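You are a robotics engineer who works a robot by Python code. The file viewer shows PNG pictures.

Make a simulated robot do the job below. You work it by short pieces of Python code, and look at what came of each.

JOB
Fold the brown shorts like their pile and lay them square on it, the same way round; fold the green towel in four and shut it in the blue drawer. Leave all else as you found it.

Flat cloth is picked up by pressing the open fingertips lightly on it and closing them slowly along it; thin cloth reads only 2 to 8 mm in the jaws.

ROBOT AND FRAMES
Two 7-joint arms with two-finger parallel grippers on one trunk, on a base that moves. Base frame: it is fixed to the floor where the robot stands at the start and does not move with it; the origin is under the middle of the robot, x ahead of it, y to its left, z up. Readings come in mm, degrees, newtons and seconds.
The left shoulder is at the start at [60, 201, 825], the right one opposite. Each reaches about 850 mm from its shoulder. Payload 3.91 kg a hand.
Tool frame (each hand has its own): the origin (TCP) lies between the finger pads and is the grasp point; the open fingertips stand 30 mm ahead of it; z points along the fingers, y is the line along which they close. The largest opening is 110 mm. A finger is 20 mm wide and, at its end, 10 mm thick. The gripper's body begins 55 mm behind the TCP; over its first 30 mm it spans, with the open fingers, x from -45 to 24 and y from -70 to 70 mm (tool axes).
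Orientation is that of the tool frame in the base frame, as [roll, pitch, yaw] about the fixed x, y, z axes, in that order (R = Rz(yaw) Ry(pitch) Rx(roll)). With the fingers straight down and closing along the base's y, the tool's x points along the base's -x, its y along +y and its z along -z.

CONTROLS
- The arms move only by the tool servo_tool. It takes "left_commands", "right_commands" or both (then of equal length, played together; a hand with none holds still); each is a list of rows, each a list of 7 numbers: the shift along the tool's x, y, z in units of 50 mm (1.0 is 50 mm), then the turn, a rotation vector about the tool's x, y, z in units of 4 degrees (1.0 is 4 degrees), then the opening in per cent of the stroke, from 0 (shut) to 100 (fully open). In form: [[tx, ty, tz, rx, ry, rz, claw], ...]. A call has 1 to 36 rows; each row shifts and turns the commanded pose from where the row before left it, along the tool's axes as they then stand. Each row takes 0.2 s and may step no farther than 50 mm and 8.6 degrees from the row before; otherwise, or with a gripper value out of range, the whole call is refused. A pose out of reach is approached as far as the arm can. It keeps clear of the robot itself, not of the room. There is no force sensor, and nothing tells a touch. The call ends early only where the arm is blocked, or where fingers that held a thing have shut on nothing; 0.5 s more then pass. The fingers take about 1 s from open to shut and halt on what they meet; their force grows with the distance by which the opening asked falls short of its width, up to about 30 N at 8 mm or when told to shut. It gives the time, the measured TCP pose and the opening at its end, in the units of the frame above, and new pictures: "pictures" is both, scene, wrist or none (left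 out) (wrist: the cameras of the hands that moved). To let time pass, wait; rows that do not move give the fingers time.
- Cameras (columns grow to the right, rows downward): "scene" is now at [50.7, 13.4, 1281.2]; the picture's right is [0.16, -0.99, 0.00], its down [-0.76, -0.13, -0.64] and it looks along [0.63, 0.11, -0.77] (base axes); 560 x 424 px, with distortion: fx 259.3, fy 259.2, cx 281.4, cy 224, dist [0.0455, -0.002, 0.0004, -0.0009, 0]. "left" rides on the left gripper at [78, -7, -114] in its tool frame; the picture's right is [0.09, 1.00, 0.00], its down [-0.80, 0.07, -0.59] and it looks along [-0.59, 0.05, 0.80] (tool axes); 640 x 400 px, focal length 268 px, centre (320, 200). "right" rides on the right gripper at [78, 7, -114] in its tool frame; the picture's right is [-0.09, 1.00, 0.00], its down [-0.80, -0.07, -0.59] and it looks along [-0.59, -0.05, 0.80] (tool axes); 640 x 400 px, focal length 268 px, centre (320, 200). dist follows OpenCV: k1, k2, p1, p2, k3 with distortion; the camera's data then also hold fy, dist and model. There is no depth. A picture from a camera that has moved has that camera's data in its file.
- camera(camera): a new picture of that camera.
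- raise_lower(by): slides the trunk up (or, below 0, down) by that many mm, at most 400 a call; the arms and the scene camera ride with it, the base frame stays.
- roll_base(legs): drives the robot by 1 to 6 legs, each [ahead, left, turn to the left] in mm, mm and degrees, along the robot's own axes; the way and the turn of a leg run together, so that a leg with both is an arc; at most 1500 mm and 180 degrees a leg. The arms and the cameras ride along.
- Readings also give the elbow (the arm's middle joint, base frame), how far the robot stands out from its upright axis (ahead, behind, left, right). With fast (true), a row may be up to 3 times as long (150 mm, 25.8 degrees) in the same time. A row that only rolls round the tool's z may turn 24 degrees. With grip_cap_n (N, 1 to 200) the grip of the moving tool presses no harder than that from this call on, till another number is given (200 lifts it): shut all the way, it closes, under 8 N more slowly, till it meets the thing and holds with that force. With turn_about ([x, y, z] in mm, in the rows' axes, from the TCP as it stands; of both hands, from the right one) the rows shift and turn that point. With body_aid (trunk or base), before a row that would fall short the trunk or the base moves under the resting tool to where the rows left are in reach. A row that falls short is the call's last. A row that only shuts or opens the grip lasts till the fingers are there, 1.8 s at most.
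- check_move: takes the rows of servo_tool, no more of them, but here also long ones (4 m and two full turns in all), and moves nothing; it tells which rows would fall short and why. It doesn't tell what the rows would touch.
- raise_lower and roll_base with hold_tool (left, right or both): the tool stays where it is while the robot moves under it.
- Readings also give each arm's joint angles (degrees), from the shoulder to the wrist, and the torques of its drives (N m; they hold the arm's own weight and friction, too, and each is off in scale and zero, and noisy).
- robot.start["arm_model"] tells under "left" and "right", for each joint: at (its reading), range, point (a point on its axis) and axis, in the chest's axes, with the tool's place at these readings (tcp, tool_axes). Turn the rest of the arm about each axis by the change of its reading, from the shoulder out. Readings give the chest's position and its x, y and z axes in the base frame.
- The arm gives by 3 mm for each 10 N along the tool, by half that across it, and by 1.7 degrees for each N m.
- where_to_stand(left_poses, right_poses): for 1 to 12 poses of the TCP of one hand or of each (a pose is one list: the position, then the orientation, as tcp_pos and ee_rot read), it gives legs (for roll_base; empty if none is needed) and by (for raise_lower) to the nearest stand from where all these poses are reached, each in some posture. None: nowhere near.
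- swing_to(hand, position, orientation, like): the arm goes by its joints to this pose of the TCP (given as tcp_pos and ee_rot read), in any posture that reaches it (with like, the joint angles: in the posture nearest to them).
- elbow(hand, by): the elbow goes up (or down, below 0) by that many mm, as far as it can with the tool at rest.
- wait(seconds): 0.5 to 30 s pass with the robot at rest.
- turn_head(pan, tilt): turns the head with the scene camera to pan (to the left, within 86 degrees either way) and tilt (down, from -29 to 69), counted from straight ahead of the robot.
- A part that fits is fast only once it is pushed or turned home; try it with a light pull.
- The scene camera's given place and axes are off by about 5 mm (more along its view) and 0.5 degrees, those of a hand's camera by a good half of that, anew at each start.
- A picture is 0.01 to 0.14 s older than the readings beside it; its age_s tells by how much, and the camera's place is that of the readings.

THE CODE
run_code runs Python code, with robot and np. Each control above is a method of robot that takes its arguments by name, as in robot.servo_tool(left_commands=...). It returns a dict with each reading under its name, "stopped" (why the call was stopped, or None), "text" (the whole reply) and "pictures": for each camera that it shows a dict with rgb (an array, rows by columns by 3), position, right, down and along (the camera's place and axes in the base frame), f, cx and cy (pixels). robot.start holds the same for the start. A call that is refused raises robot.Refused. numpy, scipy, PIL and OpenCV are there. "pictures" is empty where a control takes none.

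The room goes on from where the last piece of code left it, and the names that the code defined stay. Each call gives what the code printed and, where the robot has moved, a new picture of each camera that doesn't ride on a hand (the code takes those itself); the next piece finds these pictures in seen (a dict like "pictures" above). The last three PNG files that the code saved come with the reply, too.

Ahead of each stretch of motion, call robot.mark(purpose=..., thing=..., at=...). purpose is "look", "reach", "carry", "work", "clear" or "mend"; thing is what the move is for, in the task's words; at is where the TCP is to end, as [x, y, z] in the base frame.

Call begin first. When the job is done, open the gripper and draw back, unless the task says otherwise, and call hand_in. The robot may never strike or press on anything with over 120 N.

Request:
begin()

```text
The code runs in /workdir/runs/start0.
time: 0.0
left_tcp_pos: [435.8, 248.1, 873.4]
left_ee_rot: [-180.0, -0.1, -180.0]
left_gripper_width: 109.9
left_joint angles: [-7.8, 12.6, -1.4, 91.3, -20.0, 79.0, 10.7]
left_joint torques: [-3.28, -8.86, 1.42, -6.34, -0.02, 0.17, -0.11]
left_elbow: [133.0, 305.0, 1139.0]
right_tcp_pos: [498.9, -123.0, 822.8]
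right_ee_rot: [-179.9, 0.0, 179.9]
right_gripper_width: 109.9
right_joint angles: [-16.2, 31.1, 3.0, 82.6, -21.4, 74.1, 26.2]
right_joint torques: [-4.53, -14.14, 1.68, -5.48, -0.01, 0.1, -0.06]
right_elbow: [228.0, -255.0, 1114.0]
trunk travel left (down, up): [-269.0, 321.0]
robot x, y, heading: [-2.0, -0.1, 0.2]
stands out: [550.0, 290.0, 370.0, 320.0]
chest position: [1.5, 0.2, 825.1]
chest axes: [[1.0, 0.0, -0.0018], [0.0, 1.0, -0.0003], [0.0018, 0.0003, 1.0]]
head pan, tilt: [9.4, 49.8]
at 0 s; pictures: scene
```

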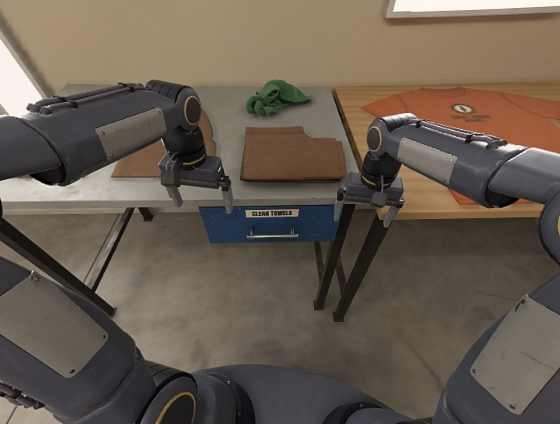

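```python
from PIL import Image
import cv2, json
print(robot.start.keys())
print(robot.start['text'])
def save(p,name,s=1):
    im=Image.fromarray(p['rgb'])
    if s!=1: im=im.resize((int(im.width*s),int(im.height*s)),Image.LANCZOS)
    im.save(name)
P={}
for c in ['scene','left','right']:
    r=robot.camera(camera=c); p=r['pictures'][c]; P[c]=p
    print(c,{k:v for k,v in p.items() if k!='rgb'})
    save(p,c+'.png',2.5 if c=='scene' else 2)
print(json.dumps(robot.start['arm_model'],default=str))
```

```text
dict_keys(['stopped', 'text', 'time', 'left_tcp_pos', 'left_ee_rot', 'left_gripper_width', 'left_joint angles', 'left_joint torques', 'left_elbow', 'right_tcp_pos', 'right_ee_rot', 'right_gripper_width', 'right_joint angles', 'right_joint torques', 'right_elbow', 'trunk travel left (down, up)', 'robot x, y, heading', 'stands out', 'chest position', 'chest axes', 'head pan, tilt', 'pictures', 'arm_model'])
time: 0.0
left_tcp_pos: [435.8, 248.1, 873.4]
left_ee_rot: [-180.0, -0.1, -180.0]
left_gripper_width: 109.9
left_joint angles: [-7.8, 12.6, -1.4, 91.3, -20.0, 79.0, 10.7]
left_joint torques: [-3.28, -8.86, 1.42, -6.34, -0.02, 0.17, -0.11]
left_elbow: [133.0, 305.0, 1139.0]
right_tcp_pos: [498.9, -123.0, 822.8]
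right_ee_rot: [-179.9, 0.0, 179.9]
right_gripper_width: 109.9
right_joint angles: [-16.2, 31.1, 3.0, 82.6, -21.4, 74.1, 26.2]
right_joint torques: [-4.53, -14.14, 1.68, -5.48, -0.01, 0.1, -0.06]
right_elbow: [228.0, -255.0, 1114.0]
trunk travel left (down, up): [-269.0, 321.0]
robot x, y, heading: [-2.0, -0.1, 0.2]
stands out: [550.0, 290.0, 370.0, 320.0]
chest position: [1.5, 0.2, 825.1]
chest axes: [[1.0, 0.0, -0.0018], [0.0, 1.0, -0.0003], [0.0018, 0.0003, 1.0]]
head pan, tilt: [9.4, 49.8]
scene {'position': array([  50.7,   13.4, 1281.2]), 'right': array([ 0.1639, -0.9865,  0.    ]), 'down': array([-0.755 , -0.1254, -0.6436]), 'along': array([ 0.6349,  0.1055, -0.7654]), 'f': 259.3, 'cx': 281.4, 'cy': 224.0, 'fy': 259.2, 'dist': array([ 0.0455, -0.002 ,  0.0004, -0.0009,  0.    ]), 'model': 'radial', 'age_s': 0.019}
left {'position': array([358.3, 241.2, 986.5]), 'right': array([-8.760e-02,  9.962e-01,  4.000e-04]), 'down': array([0.8016, 0.0702, 0.5937]), 'along': array([ 0.5914,  0.0523, -0.8047]), 'f': 267.5, 'cx': 320.0, 'cy': 200.0, 'age_s': 0.042}
right {'position': array([ 420.7, -116.1,  936.3]), 'right': array([ 8.88e-02,  9.96e-01, -7.00e-04]), 'down': array([ 0.8012, -0.071 ,  0.5942]), 'along': array([ 0.5918, -0.0533, -0.8043]), 'f': 267.5, 'cx': 320.0, 'cy': 200.0, 'age_s': 0.042}
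{"left": {"at": [-7.79, 12.6, -1.4, 91.34, -20.0, 79.04, 10.74], "range": [[-129.0, 129.0], [-84.0, 118.0], [-147.0, 147.0], [2.0, 152.0], [-164.0, 164.0], [-115.0, 115.0], [-172.0, 172.0]], "point": [[58.8, 146.0, -150.8], [58.5, 201.2, 0.4], [80.2, 232.2, 94.4], [131.0, 304.8, 313.8], [227.3, 286.5, 295.1], [432.0, 247.6, 255.3], [432.2, 247.6, 185.3]], "axis": [[-0.0017, 0.3426, 0.9395], [0.1362, 0.9308, -0.3392], [-0.2144, -0.3066, -0.9274], [0.1125, 0.9354, -0.3353], [-0.965, 0.1834, 0.1878], [0.1869, 0.9824, 0.0007], [-0.0025, -0.0002, 1.0]], "slides": [false, false, false, false, false, false, false], "tcp": [432.5, 247.6, 50.3], "tool_axes": [[-1.0, 0.0005, -0.0025], [0.0005, 1.0, 0.0002], [0.0025, 0.0002, -1.0]]}, "right": {"at": [-16.17, 31.07, 2.96, 82.61, -21.4, 74.15, 26.17], "range": [[-129.0, 129.0], [-84.0, 118.0], [-147.0, 147.0], [2.0, 152.0], [-164.0, 164.0], [-115.0, 115.0], [-172.0, 172.0]], "point": [[58.8, -146.4, -150.9], [58.5, -201.7, 0.3], [108.6, -217.8, 86.9], [225.5, -255.4, 289.2], [311.8, -213.1, 262.1], [495.3, -123.4, 204.7], [495.5, -123.4, 134.7]], "axis": [[0.0017, 0.3432, -0.9393], [-0.2791, 0.9021, 0.3291], [0.4941, -0.1589, 0.8547], [-0.3213, 0.8802, 0.3494], [0.8647, 0.4231, -0.2708], [-0.44, 0.898, -0.002], [0.0031, -0.0007, -1.0]], "slides": [false, false, false, false, false, false, false], "tcp": [495.9, -123.5, -0.3], "tool_axes": [[-1.0, 0.0012, -0.0031], [0.0012, 1.0, -0.0007], [0.0031, -0.0007, -1.0]]}}
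at 0 s; pictures: scene.png, left.png, right.png
```

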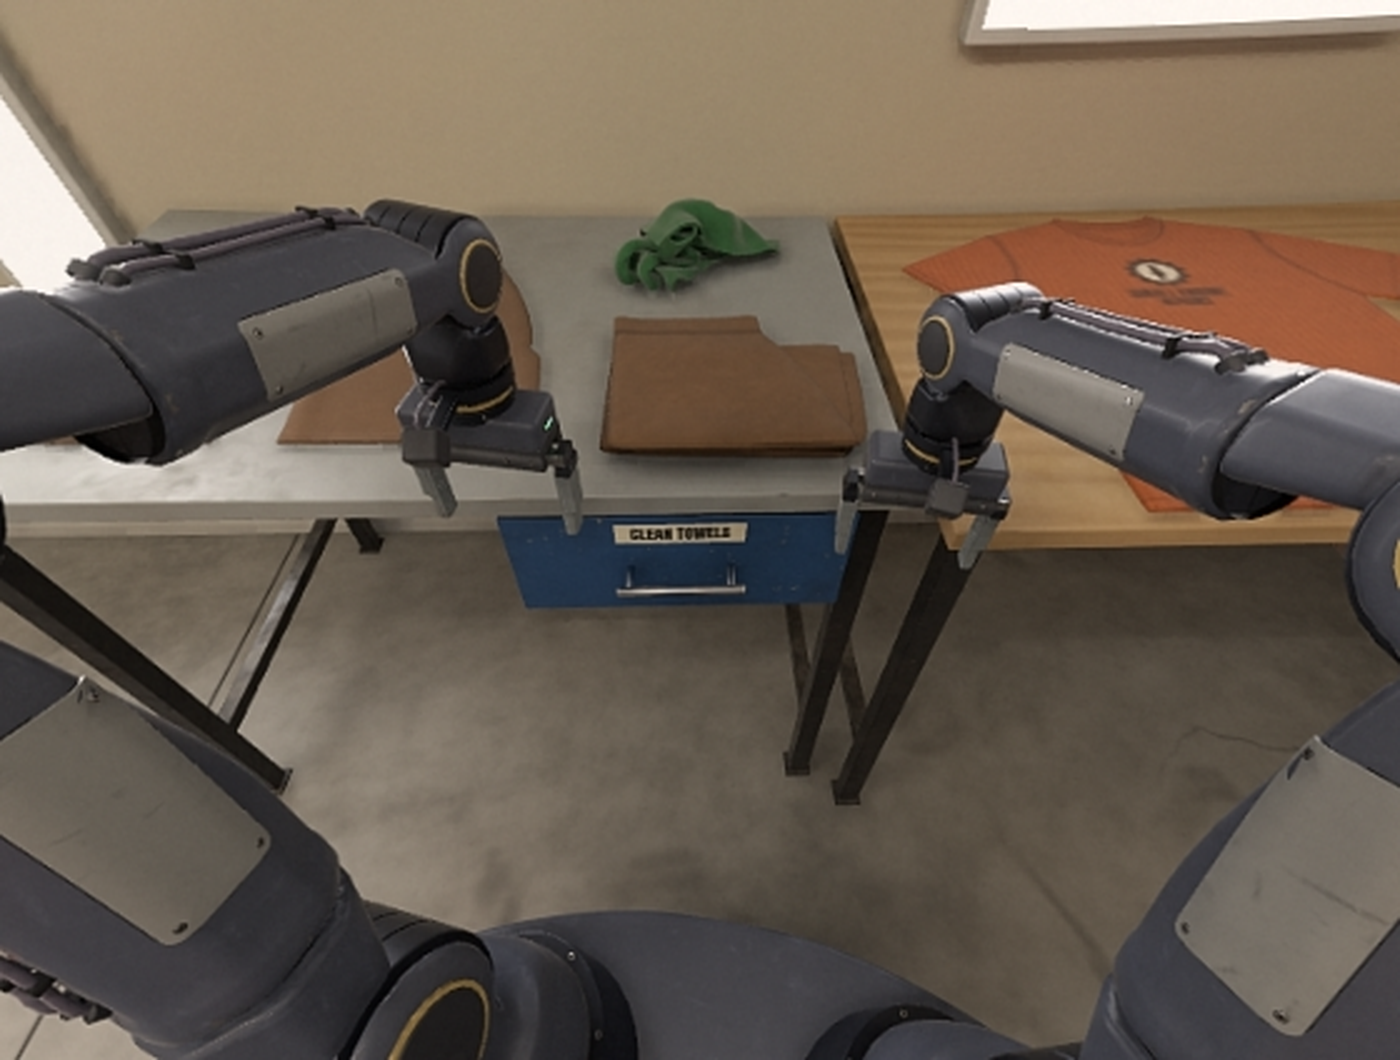

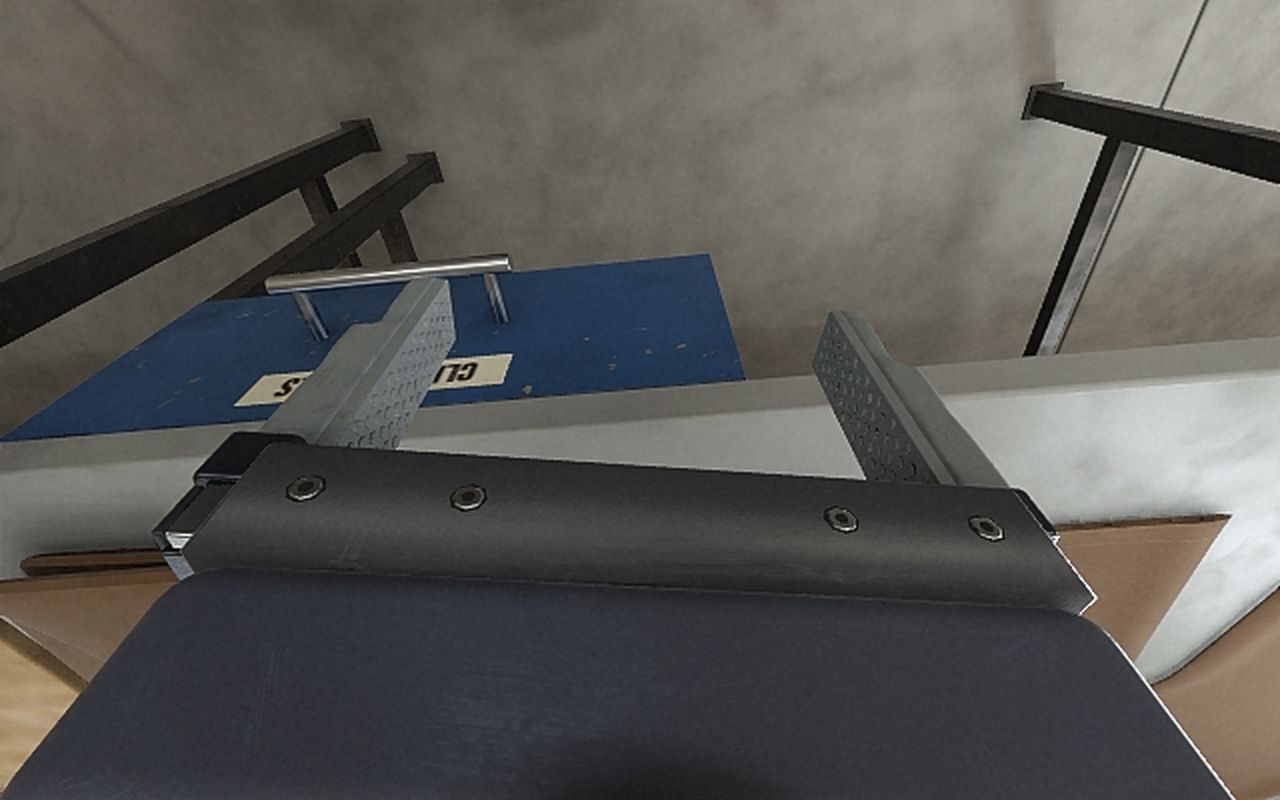

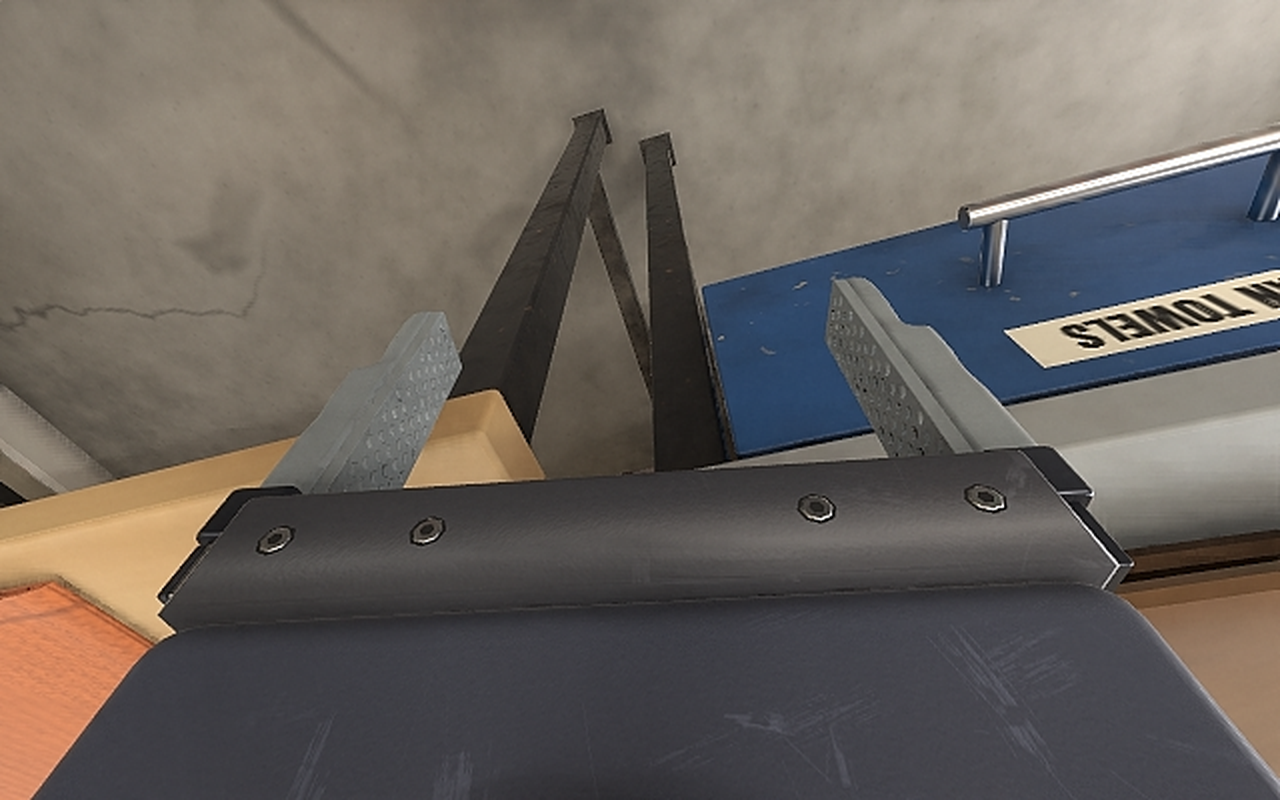

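```python
from scipy.spatial.transform import Rotation as Rot
def K_of(p): return np.array([[p['f'],0,p['cx']],[0,p.get('fy',p['f']),p['cy']],[0,0,1.]])
def ray(p,u,v):
    d=p.get('dist',None)
    if d is None: x=(u-p['cx'])/p['f']; y=(v-p['cy'])/p['f']
    else: x,y=cv2.undistortPoints(np.array([[[u,v]]],float),K_of(p),np.array(d,float))[0,0]
    r=x*np.array(p['right'])+y*np.array(p['down'])+np.array(p['along'])
    return np.array(p['position'],float),r/np.linalg.norm(r)
def onz(p,u,v,z):
    o,r=ray(p,u,v); return o+r*(z-o[2])/r[2]
def proj(p,X):
    X=np.atleast_2d(np.array(X,float))-p['position']
    c=np.stack([X@p['right'],X@p['down'],X@p['along']],1)
    x=c[:,0]/c[:,2]; y=c[:,1]/c[:,2]
    d=p.get('dist',None)
    if d is not None:
        k1,k2,p1,p2,k3=d; r2=x*x+y*y; f=1+k1*r2+k2*r2**2+k3*r2**3
        x,y=x*f+2*p1*x*y+p2*(r2+2*x*x), y*f+p1*(r2+2*y*y)+2*p2*x*y
    uv=np.stack([p['f']*x+p['cx'],p.get('fy',p['f'])*y+p['cy']],1)
    uv[c[:,2]<=1]=-1e4
    return uv
def tri(*obs):
    A=np.zeros((3,3));b=np.zeros(3);rs=[]
    for p,u,v in obs:
        o,r=ray(p,u,v);M=np.eye(3)-np.outer(r,r);A+=M;b+=M@o;rs.append((o,M))
    X=np.linalg.solve(A,b)
    return np.round(X,1),[round(float(np.linalg.norm(M@(X-o))),1) for o,M in rs]
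def S(p,u,v,s): return (p,(u+.5)/s-.5,(v+.5)/s-.5)
s,l,r_=P['scene'],P['left'],P['right']
print('drawer LL',tri(S(s,525,607,2.5),S(l,710,254,2)))
print('drawer LR',tri(S(s,835,602,2.5),S(r_,703,287,2)))
print('handle +y',tri(S(s,617,592,2.5),S(l,510,263,2)))
print('handle -y',tri(S(s,745,590,2.5),S(l,266,285,2),S(r_,962,215,2)))
print('shorts corner',tri(S(s,277,443,2.5),S(l,1230,516,2)))
print('label -y low',tri(S(s,746,541,2.5),S(l,262,376,2),S(r_,1003,330,2)))
print('label +y low',tri(S(s,615,544,2.5),S(l,513,354,2)))
print('foot',tri(S(s,797,773,2.5),S(l,436,165,2),S(r_,655,135,2)))
```

```text
drawer LL (array([487. , 305.6, 628.7]), [6.3, 6.3])
drawer LR (array([596.8, -80.5, 565.4]), [5.5, 5.5])
handle +y (array([475.7, 181.2, 700.5]), [4.3, 4.3])
handle -y (array([512.4,  32.9, 683.3]), [9.2, 5.0, 5.6])
shorts corner (array([571.4, 613. , 770.7]), [0.1, 0.1])
label -y low (array([551.1,  40.2, 724.7]), [7.5, 4.2, 4.6])
label +y low (array([508.3, 188.4, 743.8]), [3.3, 3.3])
foot (array([604.1, -98.4, -25. ]), [10.2, 11.9, 15.0])
at 0 s; pictures: none, as the robot has not moved
```

```python
def crop(p,box,name,s=6,g=1.0):
    a=p['rgb']
    if g!=1: a=(255*(a/255.)**g).astype(np.uint8)
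    im=Image.fromarray(a).crop(box); im=im.resize((im.width*s,im.height*s),Image.BICUBIC); im.save(name)
crop(s,(220,70,370,200),'a.png',8,0.7)
for nm,(u,v) in dict(tl=(165,210),tr=(833,216),fe1=(0,503),fe2=(830,495),pile_nl=(600,450),pile_nr=(865,445),pile_fl=(615,317),pile_fr=(850,350),towel=(690,250),sh=(277,443),sh2=(530,300)).items():
    print(nm,np.round(onz(*S(s,u,v,2.5),760)))
```

```text
tl [1137. 1174.  760.]
tr [1348.  -14.  760.]
fe1 [439. 848. 760.]
fe2 [604. -41. 760.]
pile_nl [637. 240. 760.]
pile_nr [699. -79. 760.]
pile_fl [939. 298. 760.]
pile_fr [907. -56. 760.]
towel [1173.  225.  760.]
sh [582. 626. 760.]
sh2 [964. 441. 760.]
at 0 s; pictures: a.png
```

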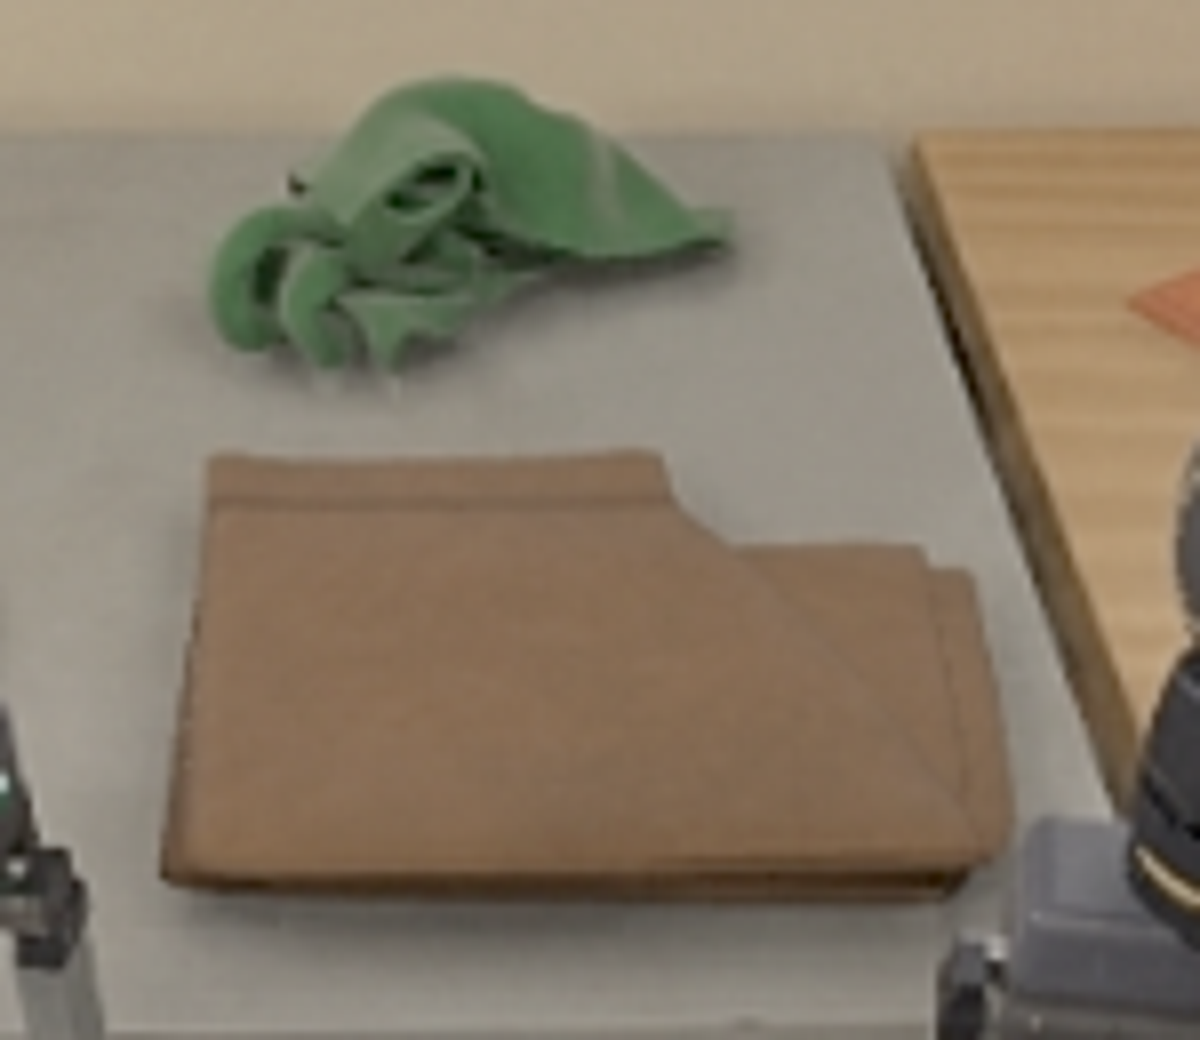

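```python
robot.mark(purpose="look",thing="brown shorts and their pile",at=[436,248,1123])
r=robot.raise_lower(by=250)
print(r['text'])
P1={}
for c in ['scene','left','right']:
    p=robot.camera(camera=c)['pictures'][c]; P1[c]=p
    save(p,c+'.png',2.5 if c=='scene' else 2)
```

```text
time: 3.4
left_tcp_pos: [436.0, 248.3, 1122.6]
left_ee_rot: [-180.0, -0.1, -180.0]
left_gripper_width: 109.9
left_joint angles: [-7.7, 12.6, -1.4, 91.5, -20.0, 78.9, 10.7]
left_joint torques: [-3.14, -9.32, 1.76, -6.49, -0.07, 0.2, -0.1]
left_elbow: [133.0, 305.0, 1389.0]
right_tcp_pos: [499.4, -123.1, 1071.6]
right_ee_rot: [-179.9, -0.1, 179.9]
right_gripper_width: 109.9
right_joint angles: [-16.0, 31.2, 3.1, 82.7, -21.5, 74.0, 26.2]
right_joint torques: [-4.47, -14.67, 1.99, -5.4, -0.06, 0.14, -0.05]
right_elbow: [228.0, -255.0, 1364.0]
trunk travel left (down, up): [-519.0, 71.0]
robot x, y, heading: [-2.0, -0.1, 0.2]
stands out: [550.0, 290.0, 370.0, 330.0]
chest position: [2.0, 0.3, 1075.5]
chest axes: [[1.0, 0.0, -0.0019], [0.0, 1.0, -0.0003], [0.0019, 0.0003, 1.0]]
head pan, tilt: [9.4, 49.8]
at 3 s; pictures: scene, scene.png, left.png, right.png
```

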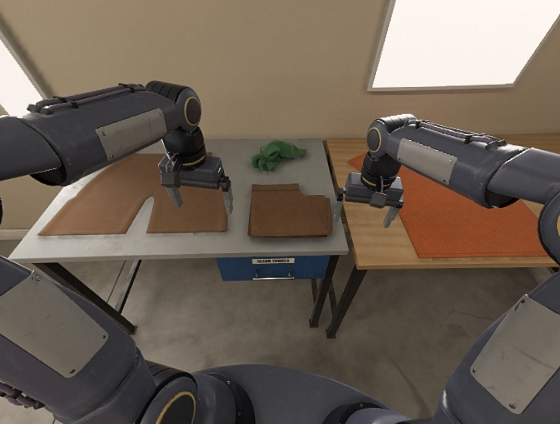

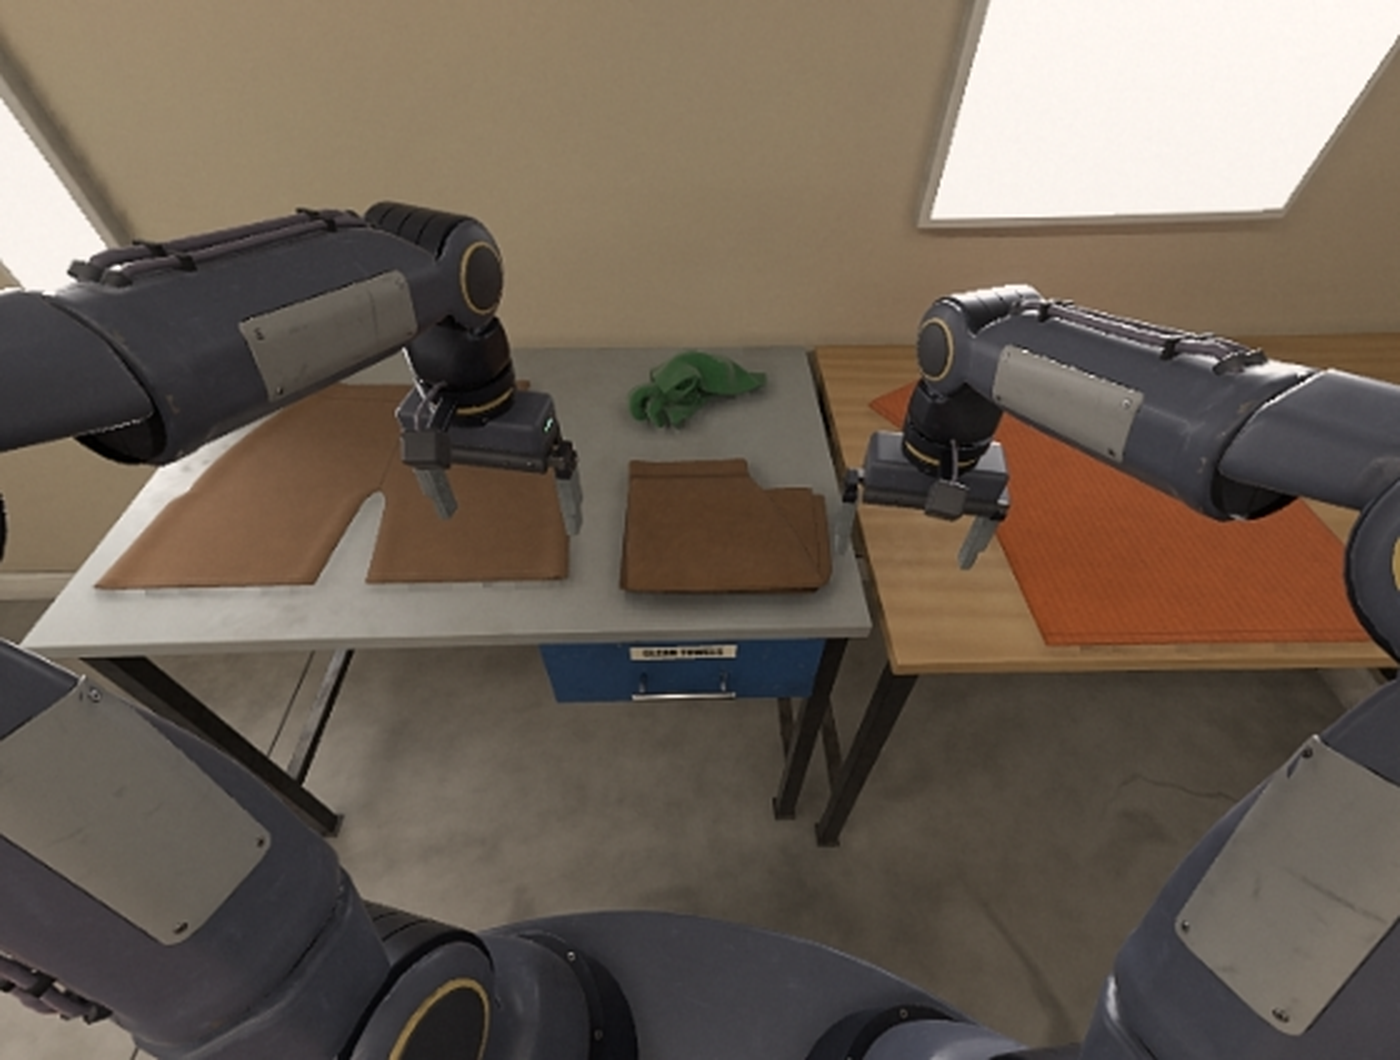

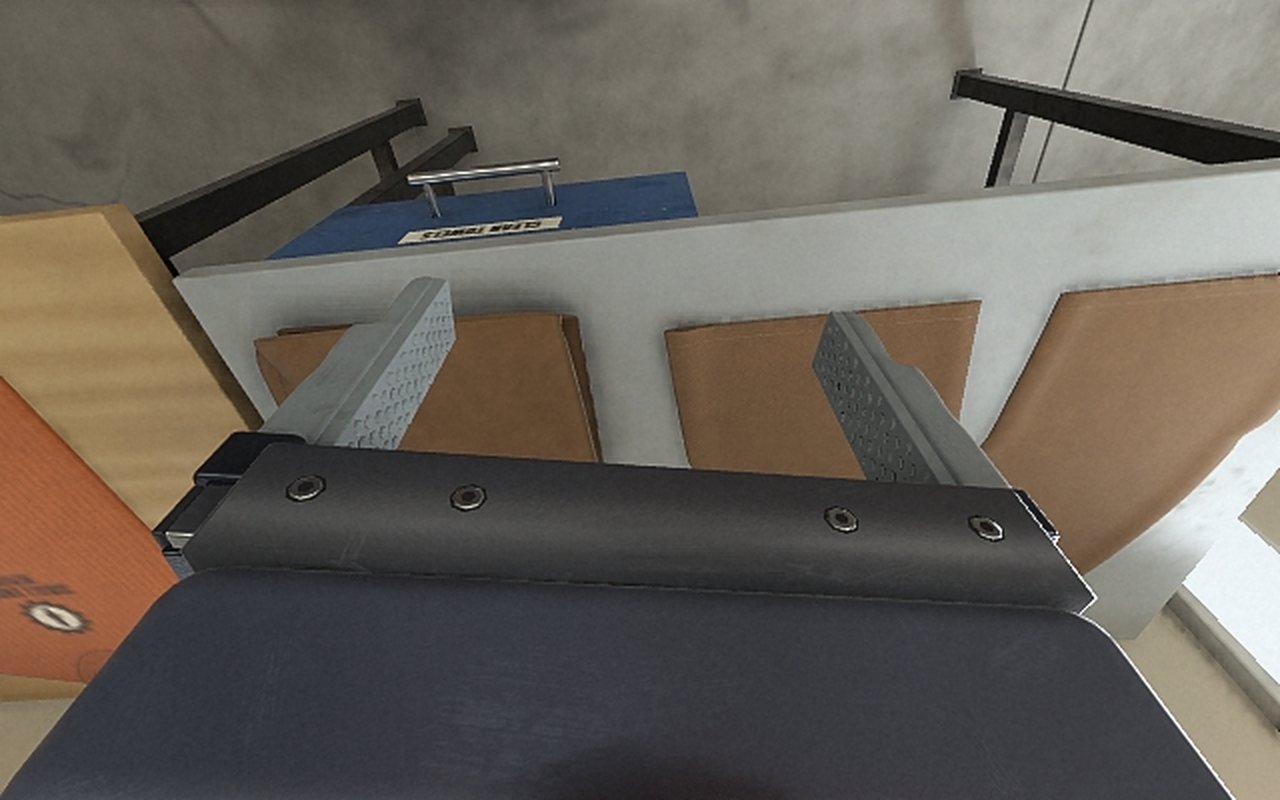

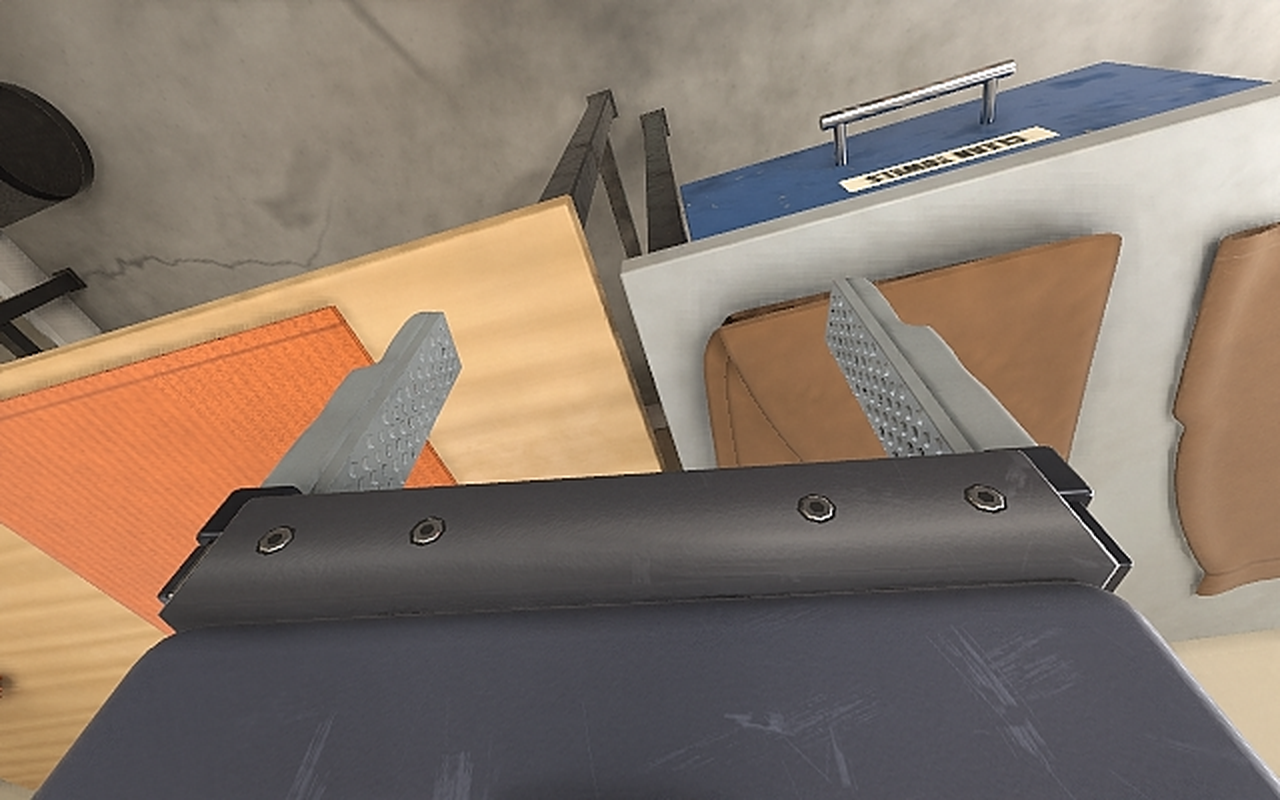

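```python
s1,l1,r1=P1['scene'],P1['left'],P1['right']
print('table FR top',tri(S(s1,871,626,2.5),S(l1,174,279,2),S(r1,621,274,2)))
print('sh in corner',tri(S(s,277,443,2.5),S(l,1230,516,2),S(s1,366,582,2.5),S(l1,981,300,2)))
print('sh in corner wrist only',tri(S(l,1230,516,2),S(l1,981,300,2)))
print('sh out corner',tri(S(s1,567,578,2.5),S(l1,666,331,2),S(r1,1222,238,2)))
print('sh L in corner',tri(S(s1,315,584,2.5),S(l1,1060,294,2)))
print('handle +y',tri(S(s,617,592,2.5),S(l,510,263,2),S(s1,633,697,2.5),S(l1,559,164,2),S(r1,1015,68,2)))
print('handle +y',tri(S(l,510,263,2),S(l1,559,164,2),S(r1,1015,68,2)))
print('handle -y',tri(S(l,266,285,2),S(r_,962,215,2),S(l1,408,180,2),S(r1,822,123,2)))
print('drawer LL',tri(S(l,710,254,2),S(l1,686,172,2),S(r1,1105,62,2)))
print('drawer LR',tri(S(r_,703,287,2),S(r1,681,186,2),S(s1,812,696,2.5)))
print('pile NL',tri(S(s1,624,587,2.5),S(l1,562,315,2),S(r1,1120,235,2)))
TH=np.radians(10.3)
def T(d,w,z=0): return np.array([d*np.cos(TH)-w*np.sin(TH),d*np.sin(TH)+w*np.cos(TH),z],float)
def Ti(X): X=np.array(X,float); return np.array([X[0]*np.cos(TH)+X[1]*np.sin(TH),-X[0]*np.sin(TH)+X[1]*np.cos(TH),X[2]])
def top(p,z,dr=(540,1380),wr=(-320,1020),sc=1.0,name=None,g=0.8,grid=100):
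    ds=dr[1]-np.arange(int((dr[1]-dr[0])*sc))/sc; ws=wr[1]-np.arange(int((wr[1]-wr[0])*sc))/sc
    W,D=np.meshgrid(ws,ds)
    X=np.stack([D*np.cos(TH)-W*np.sin(TH),D*np.sin(TH)+W*np.cos(TH),np.full_like(D,z)],-1).reshape(-1,3)
    uv=proj(p,X).reshape(D.shape+(2,)).astype(np.float32)
    im=cv2.remap(p['rgb'],uv[...,0],uv[...,1],cv2.INTER_CUBIC)
    im=np.ascontiguousarray((255*(im/255.)**g).astype(np.uint8))
    if grid:
        for d in range(int(np.ceil(dr[0]/grid))*grid,int(dr[1]),grid):
            y=int((dr[1]-d)*sc); cv2.putText(im,str(d),(2,y+4),0,0.45,(255,255,0),1)
            for w in range(int(np.ceil(wr[0]/grid))*grid,int(wr[1]),grid):
                x=int((wr[1]-w)*sc); cv2.drawMarker(im,(x,y),(0,255,255),cv2.MARKER_CROSS,7,1)
        for w in range(int(np.ceil(wr[0]/grid))*grid,int(wr[1]),grid):
            x=int((wr[1]-w)*sc); cv2.putText(im,str(w),(x-14,12),0,0.45,(255,255,0),1)
    if name: Image.fromarray(im).save(name)
    return im
top(s1,765,name='a.png');top(r1,765,name='b.png');top(l1,765,name='c.png')
```

```text
table FR top (array([ 580.3, -137.3,  804.5]), [10.3, 2.2, 8.4])
sh in corner (array([545.5, 577. , 794.2]), [5.7, 4.8, 7.0, 9.2])
sh in corner wrist only (array([540.7, 560.1, 801.6]), [0.3, 0.3])
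sh out corner (array([592. , 292.5, 805. ]), [9.4, 7.0, 2.8])
sh L in corner (array([545.6, 669. , 764.8]), [7.2, 7.2])
handle +y (array([483.9, 180.5, 688. ]), [6.8, 4.4, 8.9, 6.4, 5.8])
handle +y (array([486.4, 175.2, 686.8]), [1.0, 0.9, 0.7])
handle -y (array([513.7,  27.1, 684.2]), [0.2, 1.5, 1.4, 1.2])
drawer LL (array([501.1, 305.3, 603.9]), [0.2, 0.8, 0.6])
drawer LR (array([588.1, -82.8, 571.2]), [3.4, 5.7, 6.9])
pile NL (array([573.2, 200.8, 827. ]), [10.8, 7.1, 4.5])
at 3 s; pictures: a.png, b.png, c.png
```

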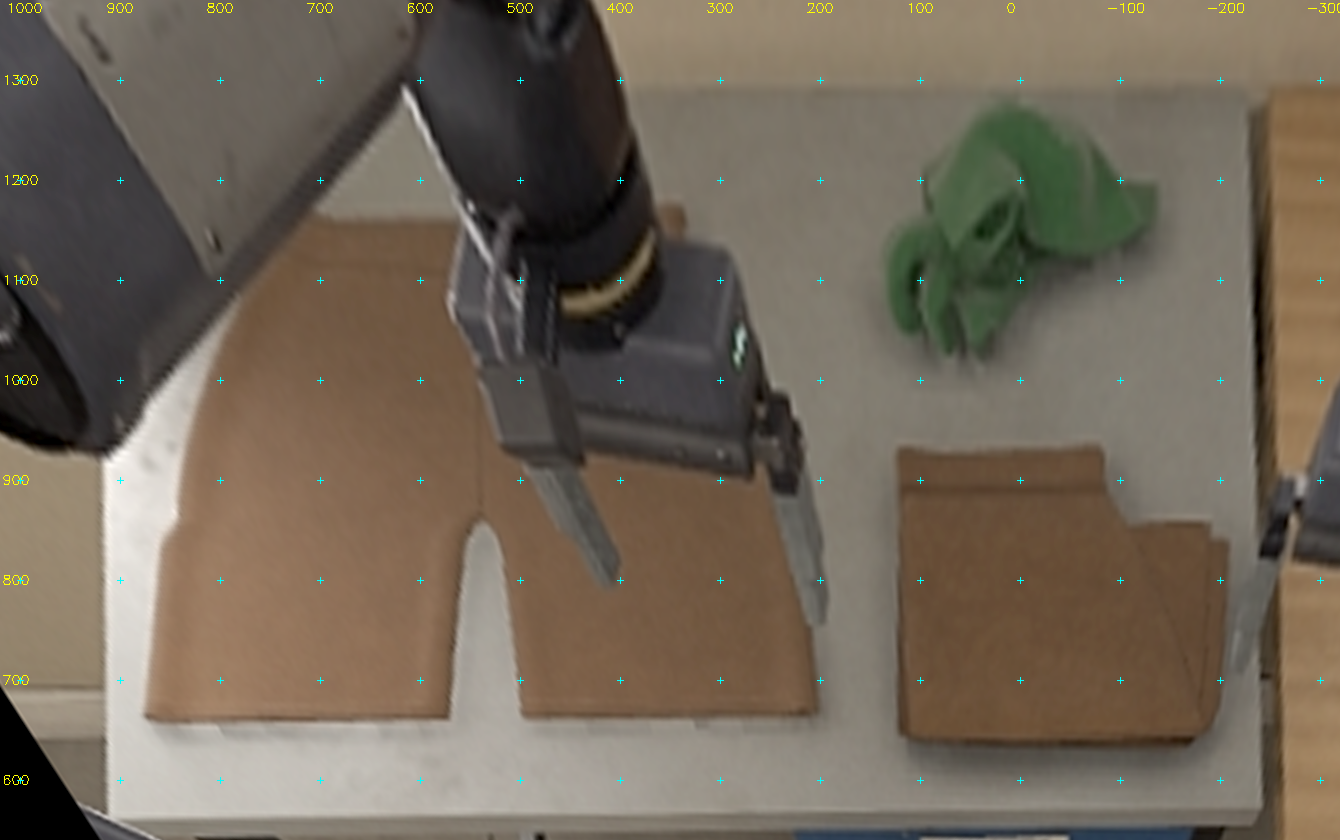

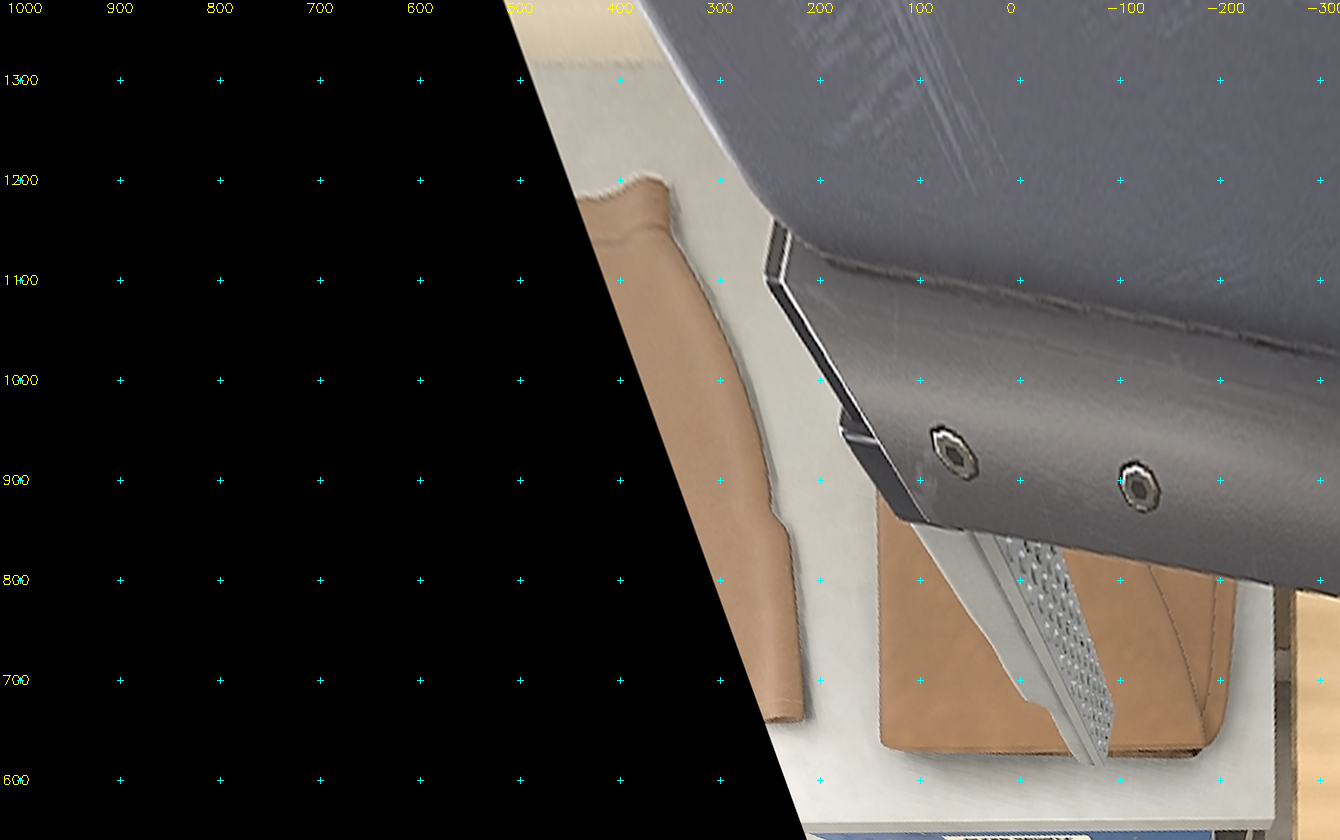

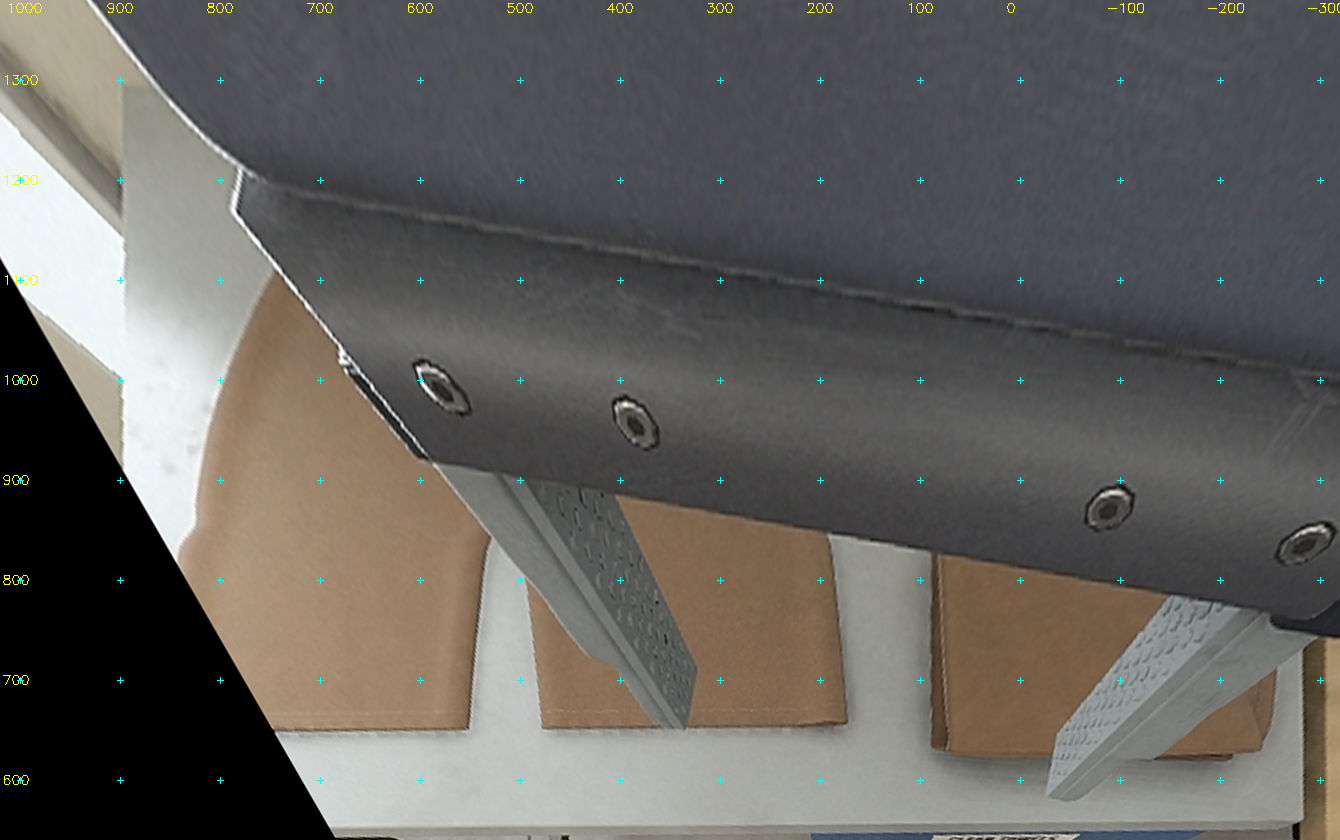

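```python
from scipy.optimize import least_squares
OBS={
'tFR':[('scene',s1,871,626,2.5),('left',l1,174,279,2),('right',r1,621,274,2)],
'shin':[('scene',s,277,443,2.5),('left',l,1230,516,2),('scene',s1,366,582,2.5),('left',l1,981,300,2)],
'shout':[('scene',s1,567,578,2.5),('left',l1,666,331,2),('right',r1,1222,238,2)],
'shLin':[('scene',s1,315,584,2.5),('left',l1,1060,294,2)],
'h+':[('scene',s,617,592,2.5),('left',l,510,263,2),('scene',s1,633,697,2.5),('left',l1,559,164,2),('right',r1,1015,68,2)],
'h-':[('scene',s,745,590,2.5),('scene',s1,734,696,2.5),('left',l,266,285,2),('right',r_,962,215,2),('left',l1,408,180,2),('right',r1,822,123,2)],
'dLL':[('scene',s,525,607,2.5),('scene',s1,556,702,2.5),('left',l,710,254,2),('left',l1,686,172,2),('right',r1,1105,62,2)],
'dLR':[('scene',s,835,602,2.5),('right',r_,703,287,2),('right',r1,681,186,2),('scene',s1,812,696,2.5)],
'tBL':[('scene',s,165,210,2.5),('left',l1,1136,639,2)],
'tBR':[('scene',s,829,217,2.5),('scene',s1,806,348,2.5)],
'shirt':[('scene',s1,1046,644,2.5),('right',r1,333,306,2),('right',r_,58,577,2)],
'wood':[('scene',s1,893,664,2.5),('right',r1,567,205,2),('left',l1,103,212,2)],
'lab-':[('scene',s,746,541,2.5),('left',l,262,376,2),('right',r_,1003,330,2),('right',r1,839,183,2)],
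}
CAL={'scene':np.zeros(6),'left':np.zeros(6),'right':np.zeros(6)}
def fix(p,c,cal=None):
    cal=CAL[c] if cal is None else cal
    R=np.stack([p['right'],p['down'],p['along']],1)
    U,_,Vt=np.linalg.svd(R);R=U@Vt
    R2=R@Rot.from_rotvec(np.radians(cal[3:])).as_matrix()
    q=dict(p);q['position']=np.array(p['position'])+R@cal[:3];q['right'],q['down'],q['along']=R2.T
    return q
def BA(OBS):
    names=list(OBS);X0=[tri(*[S(p,u,v,k) for c,p,u,v,k in OBS[n]])[0] for n in names]
    def res(x):
        cal={c:x[6*i:6*i+6] for i,c in enumerate(['scene','left','right'])};out=[]
        for j,n in enumerate(names):
            for c,p,u,v,k in OBS[n]:
                _,uu,vv=S(p,u,v,k)
                out+=list((proj(fix(p,c,cal[c]),x[18+3*j:21+3*j])[0]-[uu,vv])/0.7)
        out+=list(cal['scene']/[5,5,8,.5,.5,.5])+list(cal['left']/[2.5,2.5,4,.3,.3,.3])+list(cal['right']/[2.5,2.5,4,.3,.3,.3])
        return np.array(out)
    o=least_squares(res,np.r_[np.zeros(18),np.ravel(X0)],loss='soft_l1')
    for i,c in enumerate(['scene','left','right']): CAL[c]=o.x[6*i:6*i+6];print(c,np.round(CAL[c],2))
    print('rms',np.sqrt(np.mean(o.fun**2)),np.abs(o.fun).max())
    return {n:o.x[18+3*j:21+3*j] for j,n in enumerate(names)}
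PT=BA(OBS)
for n in PT: print(n,np.round(PT[n],1),np.round(Ti(PT[n]),1))
top(fix(s1,'scene'),800,name='a.png');
```

```text
scene [ 0.1   0.67 -6.7   0.06  1.01 -0.05]
left [ 0.57 -0.29  0.09 -0.03  0.16 -0.  ]
right [-0.38  0.56  1.36  0.02 -0.06 -0.01]
rms 0.4739897896654871 2.0226995223582493
tFR [ 586.8 -147.3  793.5] [ 551.  -249.9  793.5]
shin [540.8 562.1 801.6] [632.6 456.4 801.6]
shout [593.7 287.4 804.3] [635.6 176.6 804.3]
shLin [528.2 628.6 802. ] [632.1 524.1 802. ]
h+ [487.8 176.1 681.6] [511.4  86.1 681.6]
h- [515.   27.2 680.6] [511.5 -65.3 680.6]
dLL [502.8 308.  598.1] [549.7 213.2 598.1]
dLR [576.5 -89.2 601.9] [ 551.2 -190.8  601.9]
tBL [1092.7 1098.   778.6] [1271.4  885.   778.6]
tBR [1251.9  -23.7  804.4] [1227.4 -247.1  804.4]
shirt [ 591.2 -376.2  800. ] [ 514.4 -475.8  800. ]
wood [ 531.3 -179.6  793.9] [ 490.6 -271.7  793.9]
lab- [553.7  35.1 722.6] [551.  -64.4 722.6]
at 3 s; pictures: a.png
```

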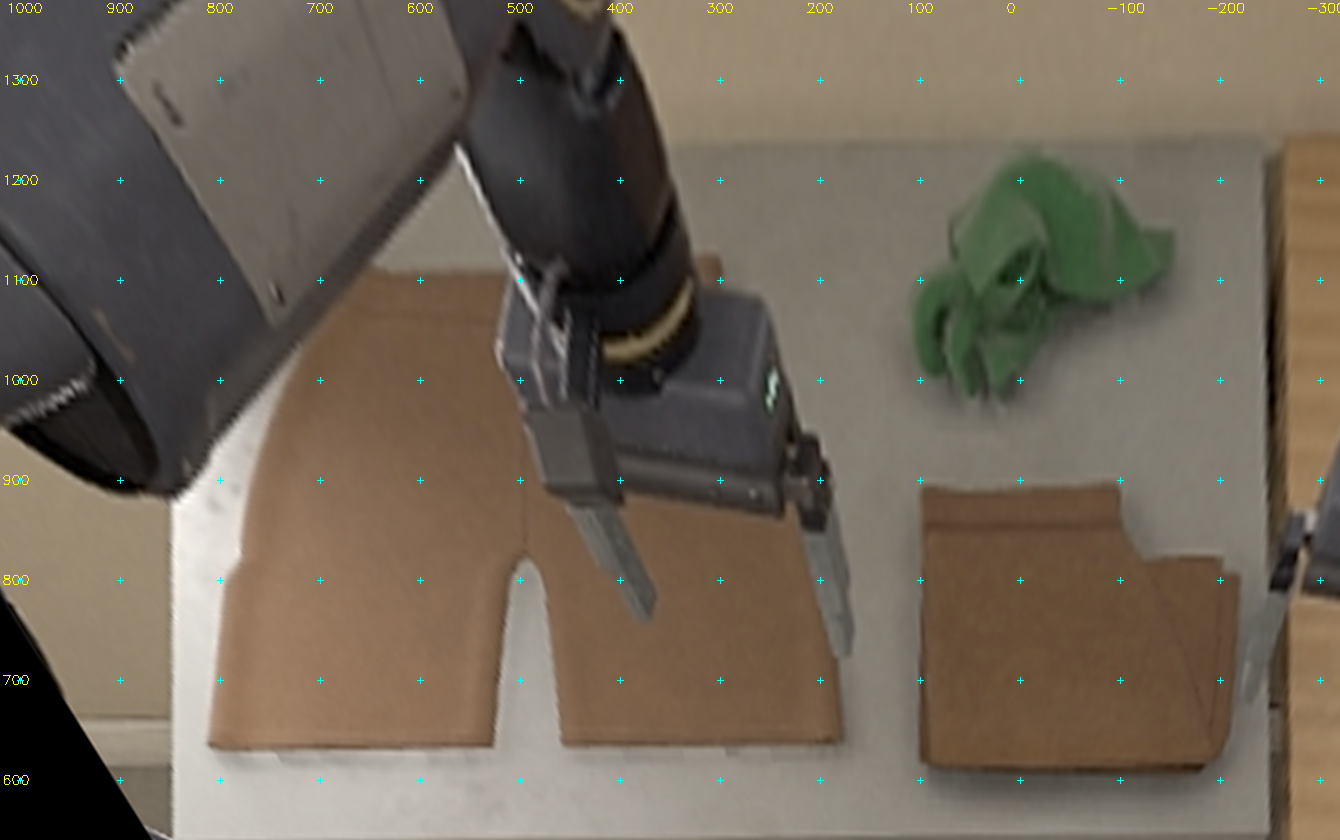

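```python
LAST=r
def base_now(r=None):
    r=LAST if r is None else r
    return np.array(r['robot x, y, heading'],float)
def leg_to(d,w,hd):
    # straight-ish leg to table-frame stand (d,w), heading hd relative to table normal
    x,y,h=base_now(); G=T(d,w); dh=(np.degrees(TH)+hd-h+180)%360-180
    v=Rot.from_euler('z',-h,degrees=True).apply([G[0]-x,G[1]-y,0])[:2]
    a=np.radians(dh)
    if abs(a)>1e-4:
        M=np.array([[np.sin(a),-(1-np.cos(a))],[1-np.cos(a),np.sin(a)]])/a
        v=np.linalg.solve(M,v)
    return [float(v[0]),float(v[1]),float(dh)]
def pics(cams=('scene','left','right')):
    return {c:robot.camera(camera=c)['pictures'][c] for c in cams}
def F(Q,c): return fix(Q[c],c)
lg=leg_to(190,100,0);print(lg)
robot.mark(purpose="look",thing="pile of shorts",at=[float(x) for x in T(690,-23,1072)])
LAST=robot.roll_base(legs=[lg]);print(LAST['text'])
print(Ti([*base_now()[:2],0]))
P2=pics()
save(P2['scene'],'scene.png',2.5);
for c in ['left','right']:
    Image.fromarray(P2[c]['rgb'][::-1,::-1]).resize((1280,800),Image.LANCZOS).save(c+'.png')
```

```text
[182.6971797676586, 116.40381891735682, 10.099999999999994]
time: 5.4
left_tcp_pos: [558.3, 451.9, 1122.8]
left_ee_rot: [180.0, -0.2, -170.1]
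left_gripper_width: 109.9
left_joint angles: [-7.7, 12.7, -1.3, 91.3, -20.0, 79.1, 10.7]
left_joint torques: [-3.43, -9.22, 1.46, -6.39, -0.02, 0.15, -0.12]
left_elbow: [250.0, 455.0, 1389.0]
right_tcp_pos: [684.8, 97.4, 1072.1]
right_ee_rot: [-179.9, -0.1, -170.1]
right_gripper_width: 109.9
right_joint angles: [-16.0, 31.1, 3.1, 82.6, -21.5, 74.2, 26.2]
right_joint torques: [-4.42, -14.39, 1.98, -5.38, -0.04, 0.16, -0.08]
right_elbow: [440.0, -80.0, 1364.0]
trunk travel left (down, up): [-519.0, 71.0]
robot x, y, heading: [171.2, 129.9, 10.0]
stands out: [550.0, 290.0, 370.0, 320.0]
chest position: [173.6, 132.6, 1075.1]
chest axes: [[0.9849, 0.1734, -0.0021], [-0.1734, 0.9849, -0.0005], [0.002, 0.0008, 1.0]]
head pan, tilt: [9.4, 49.8]
[191.66752624  97.1957272    0.        ]
at 5 s; pictures: scene, scene.png, left.png, right.png
```

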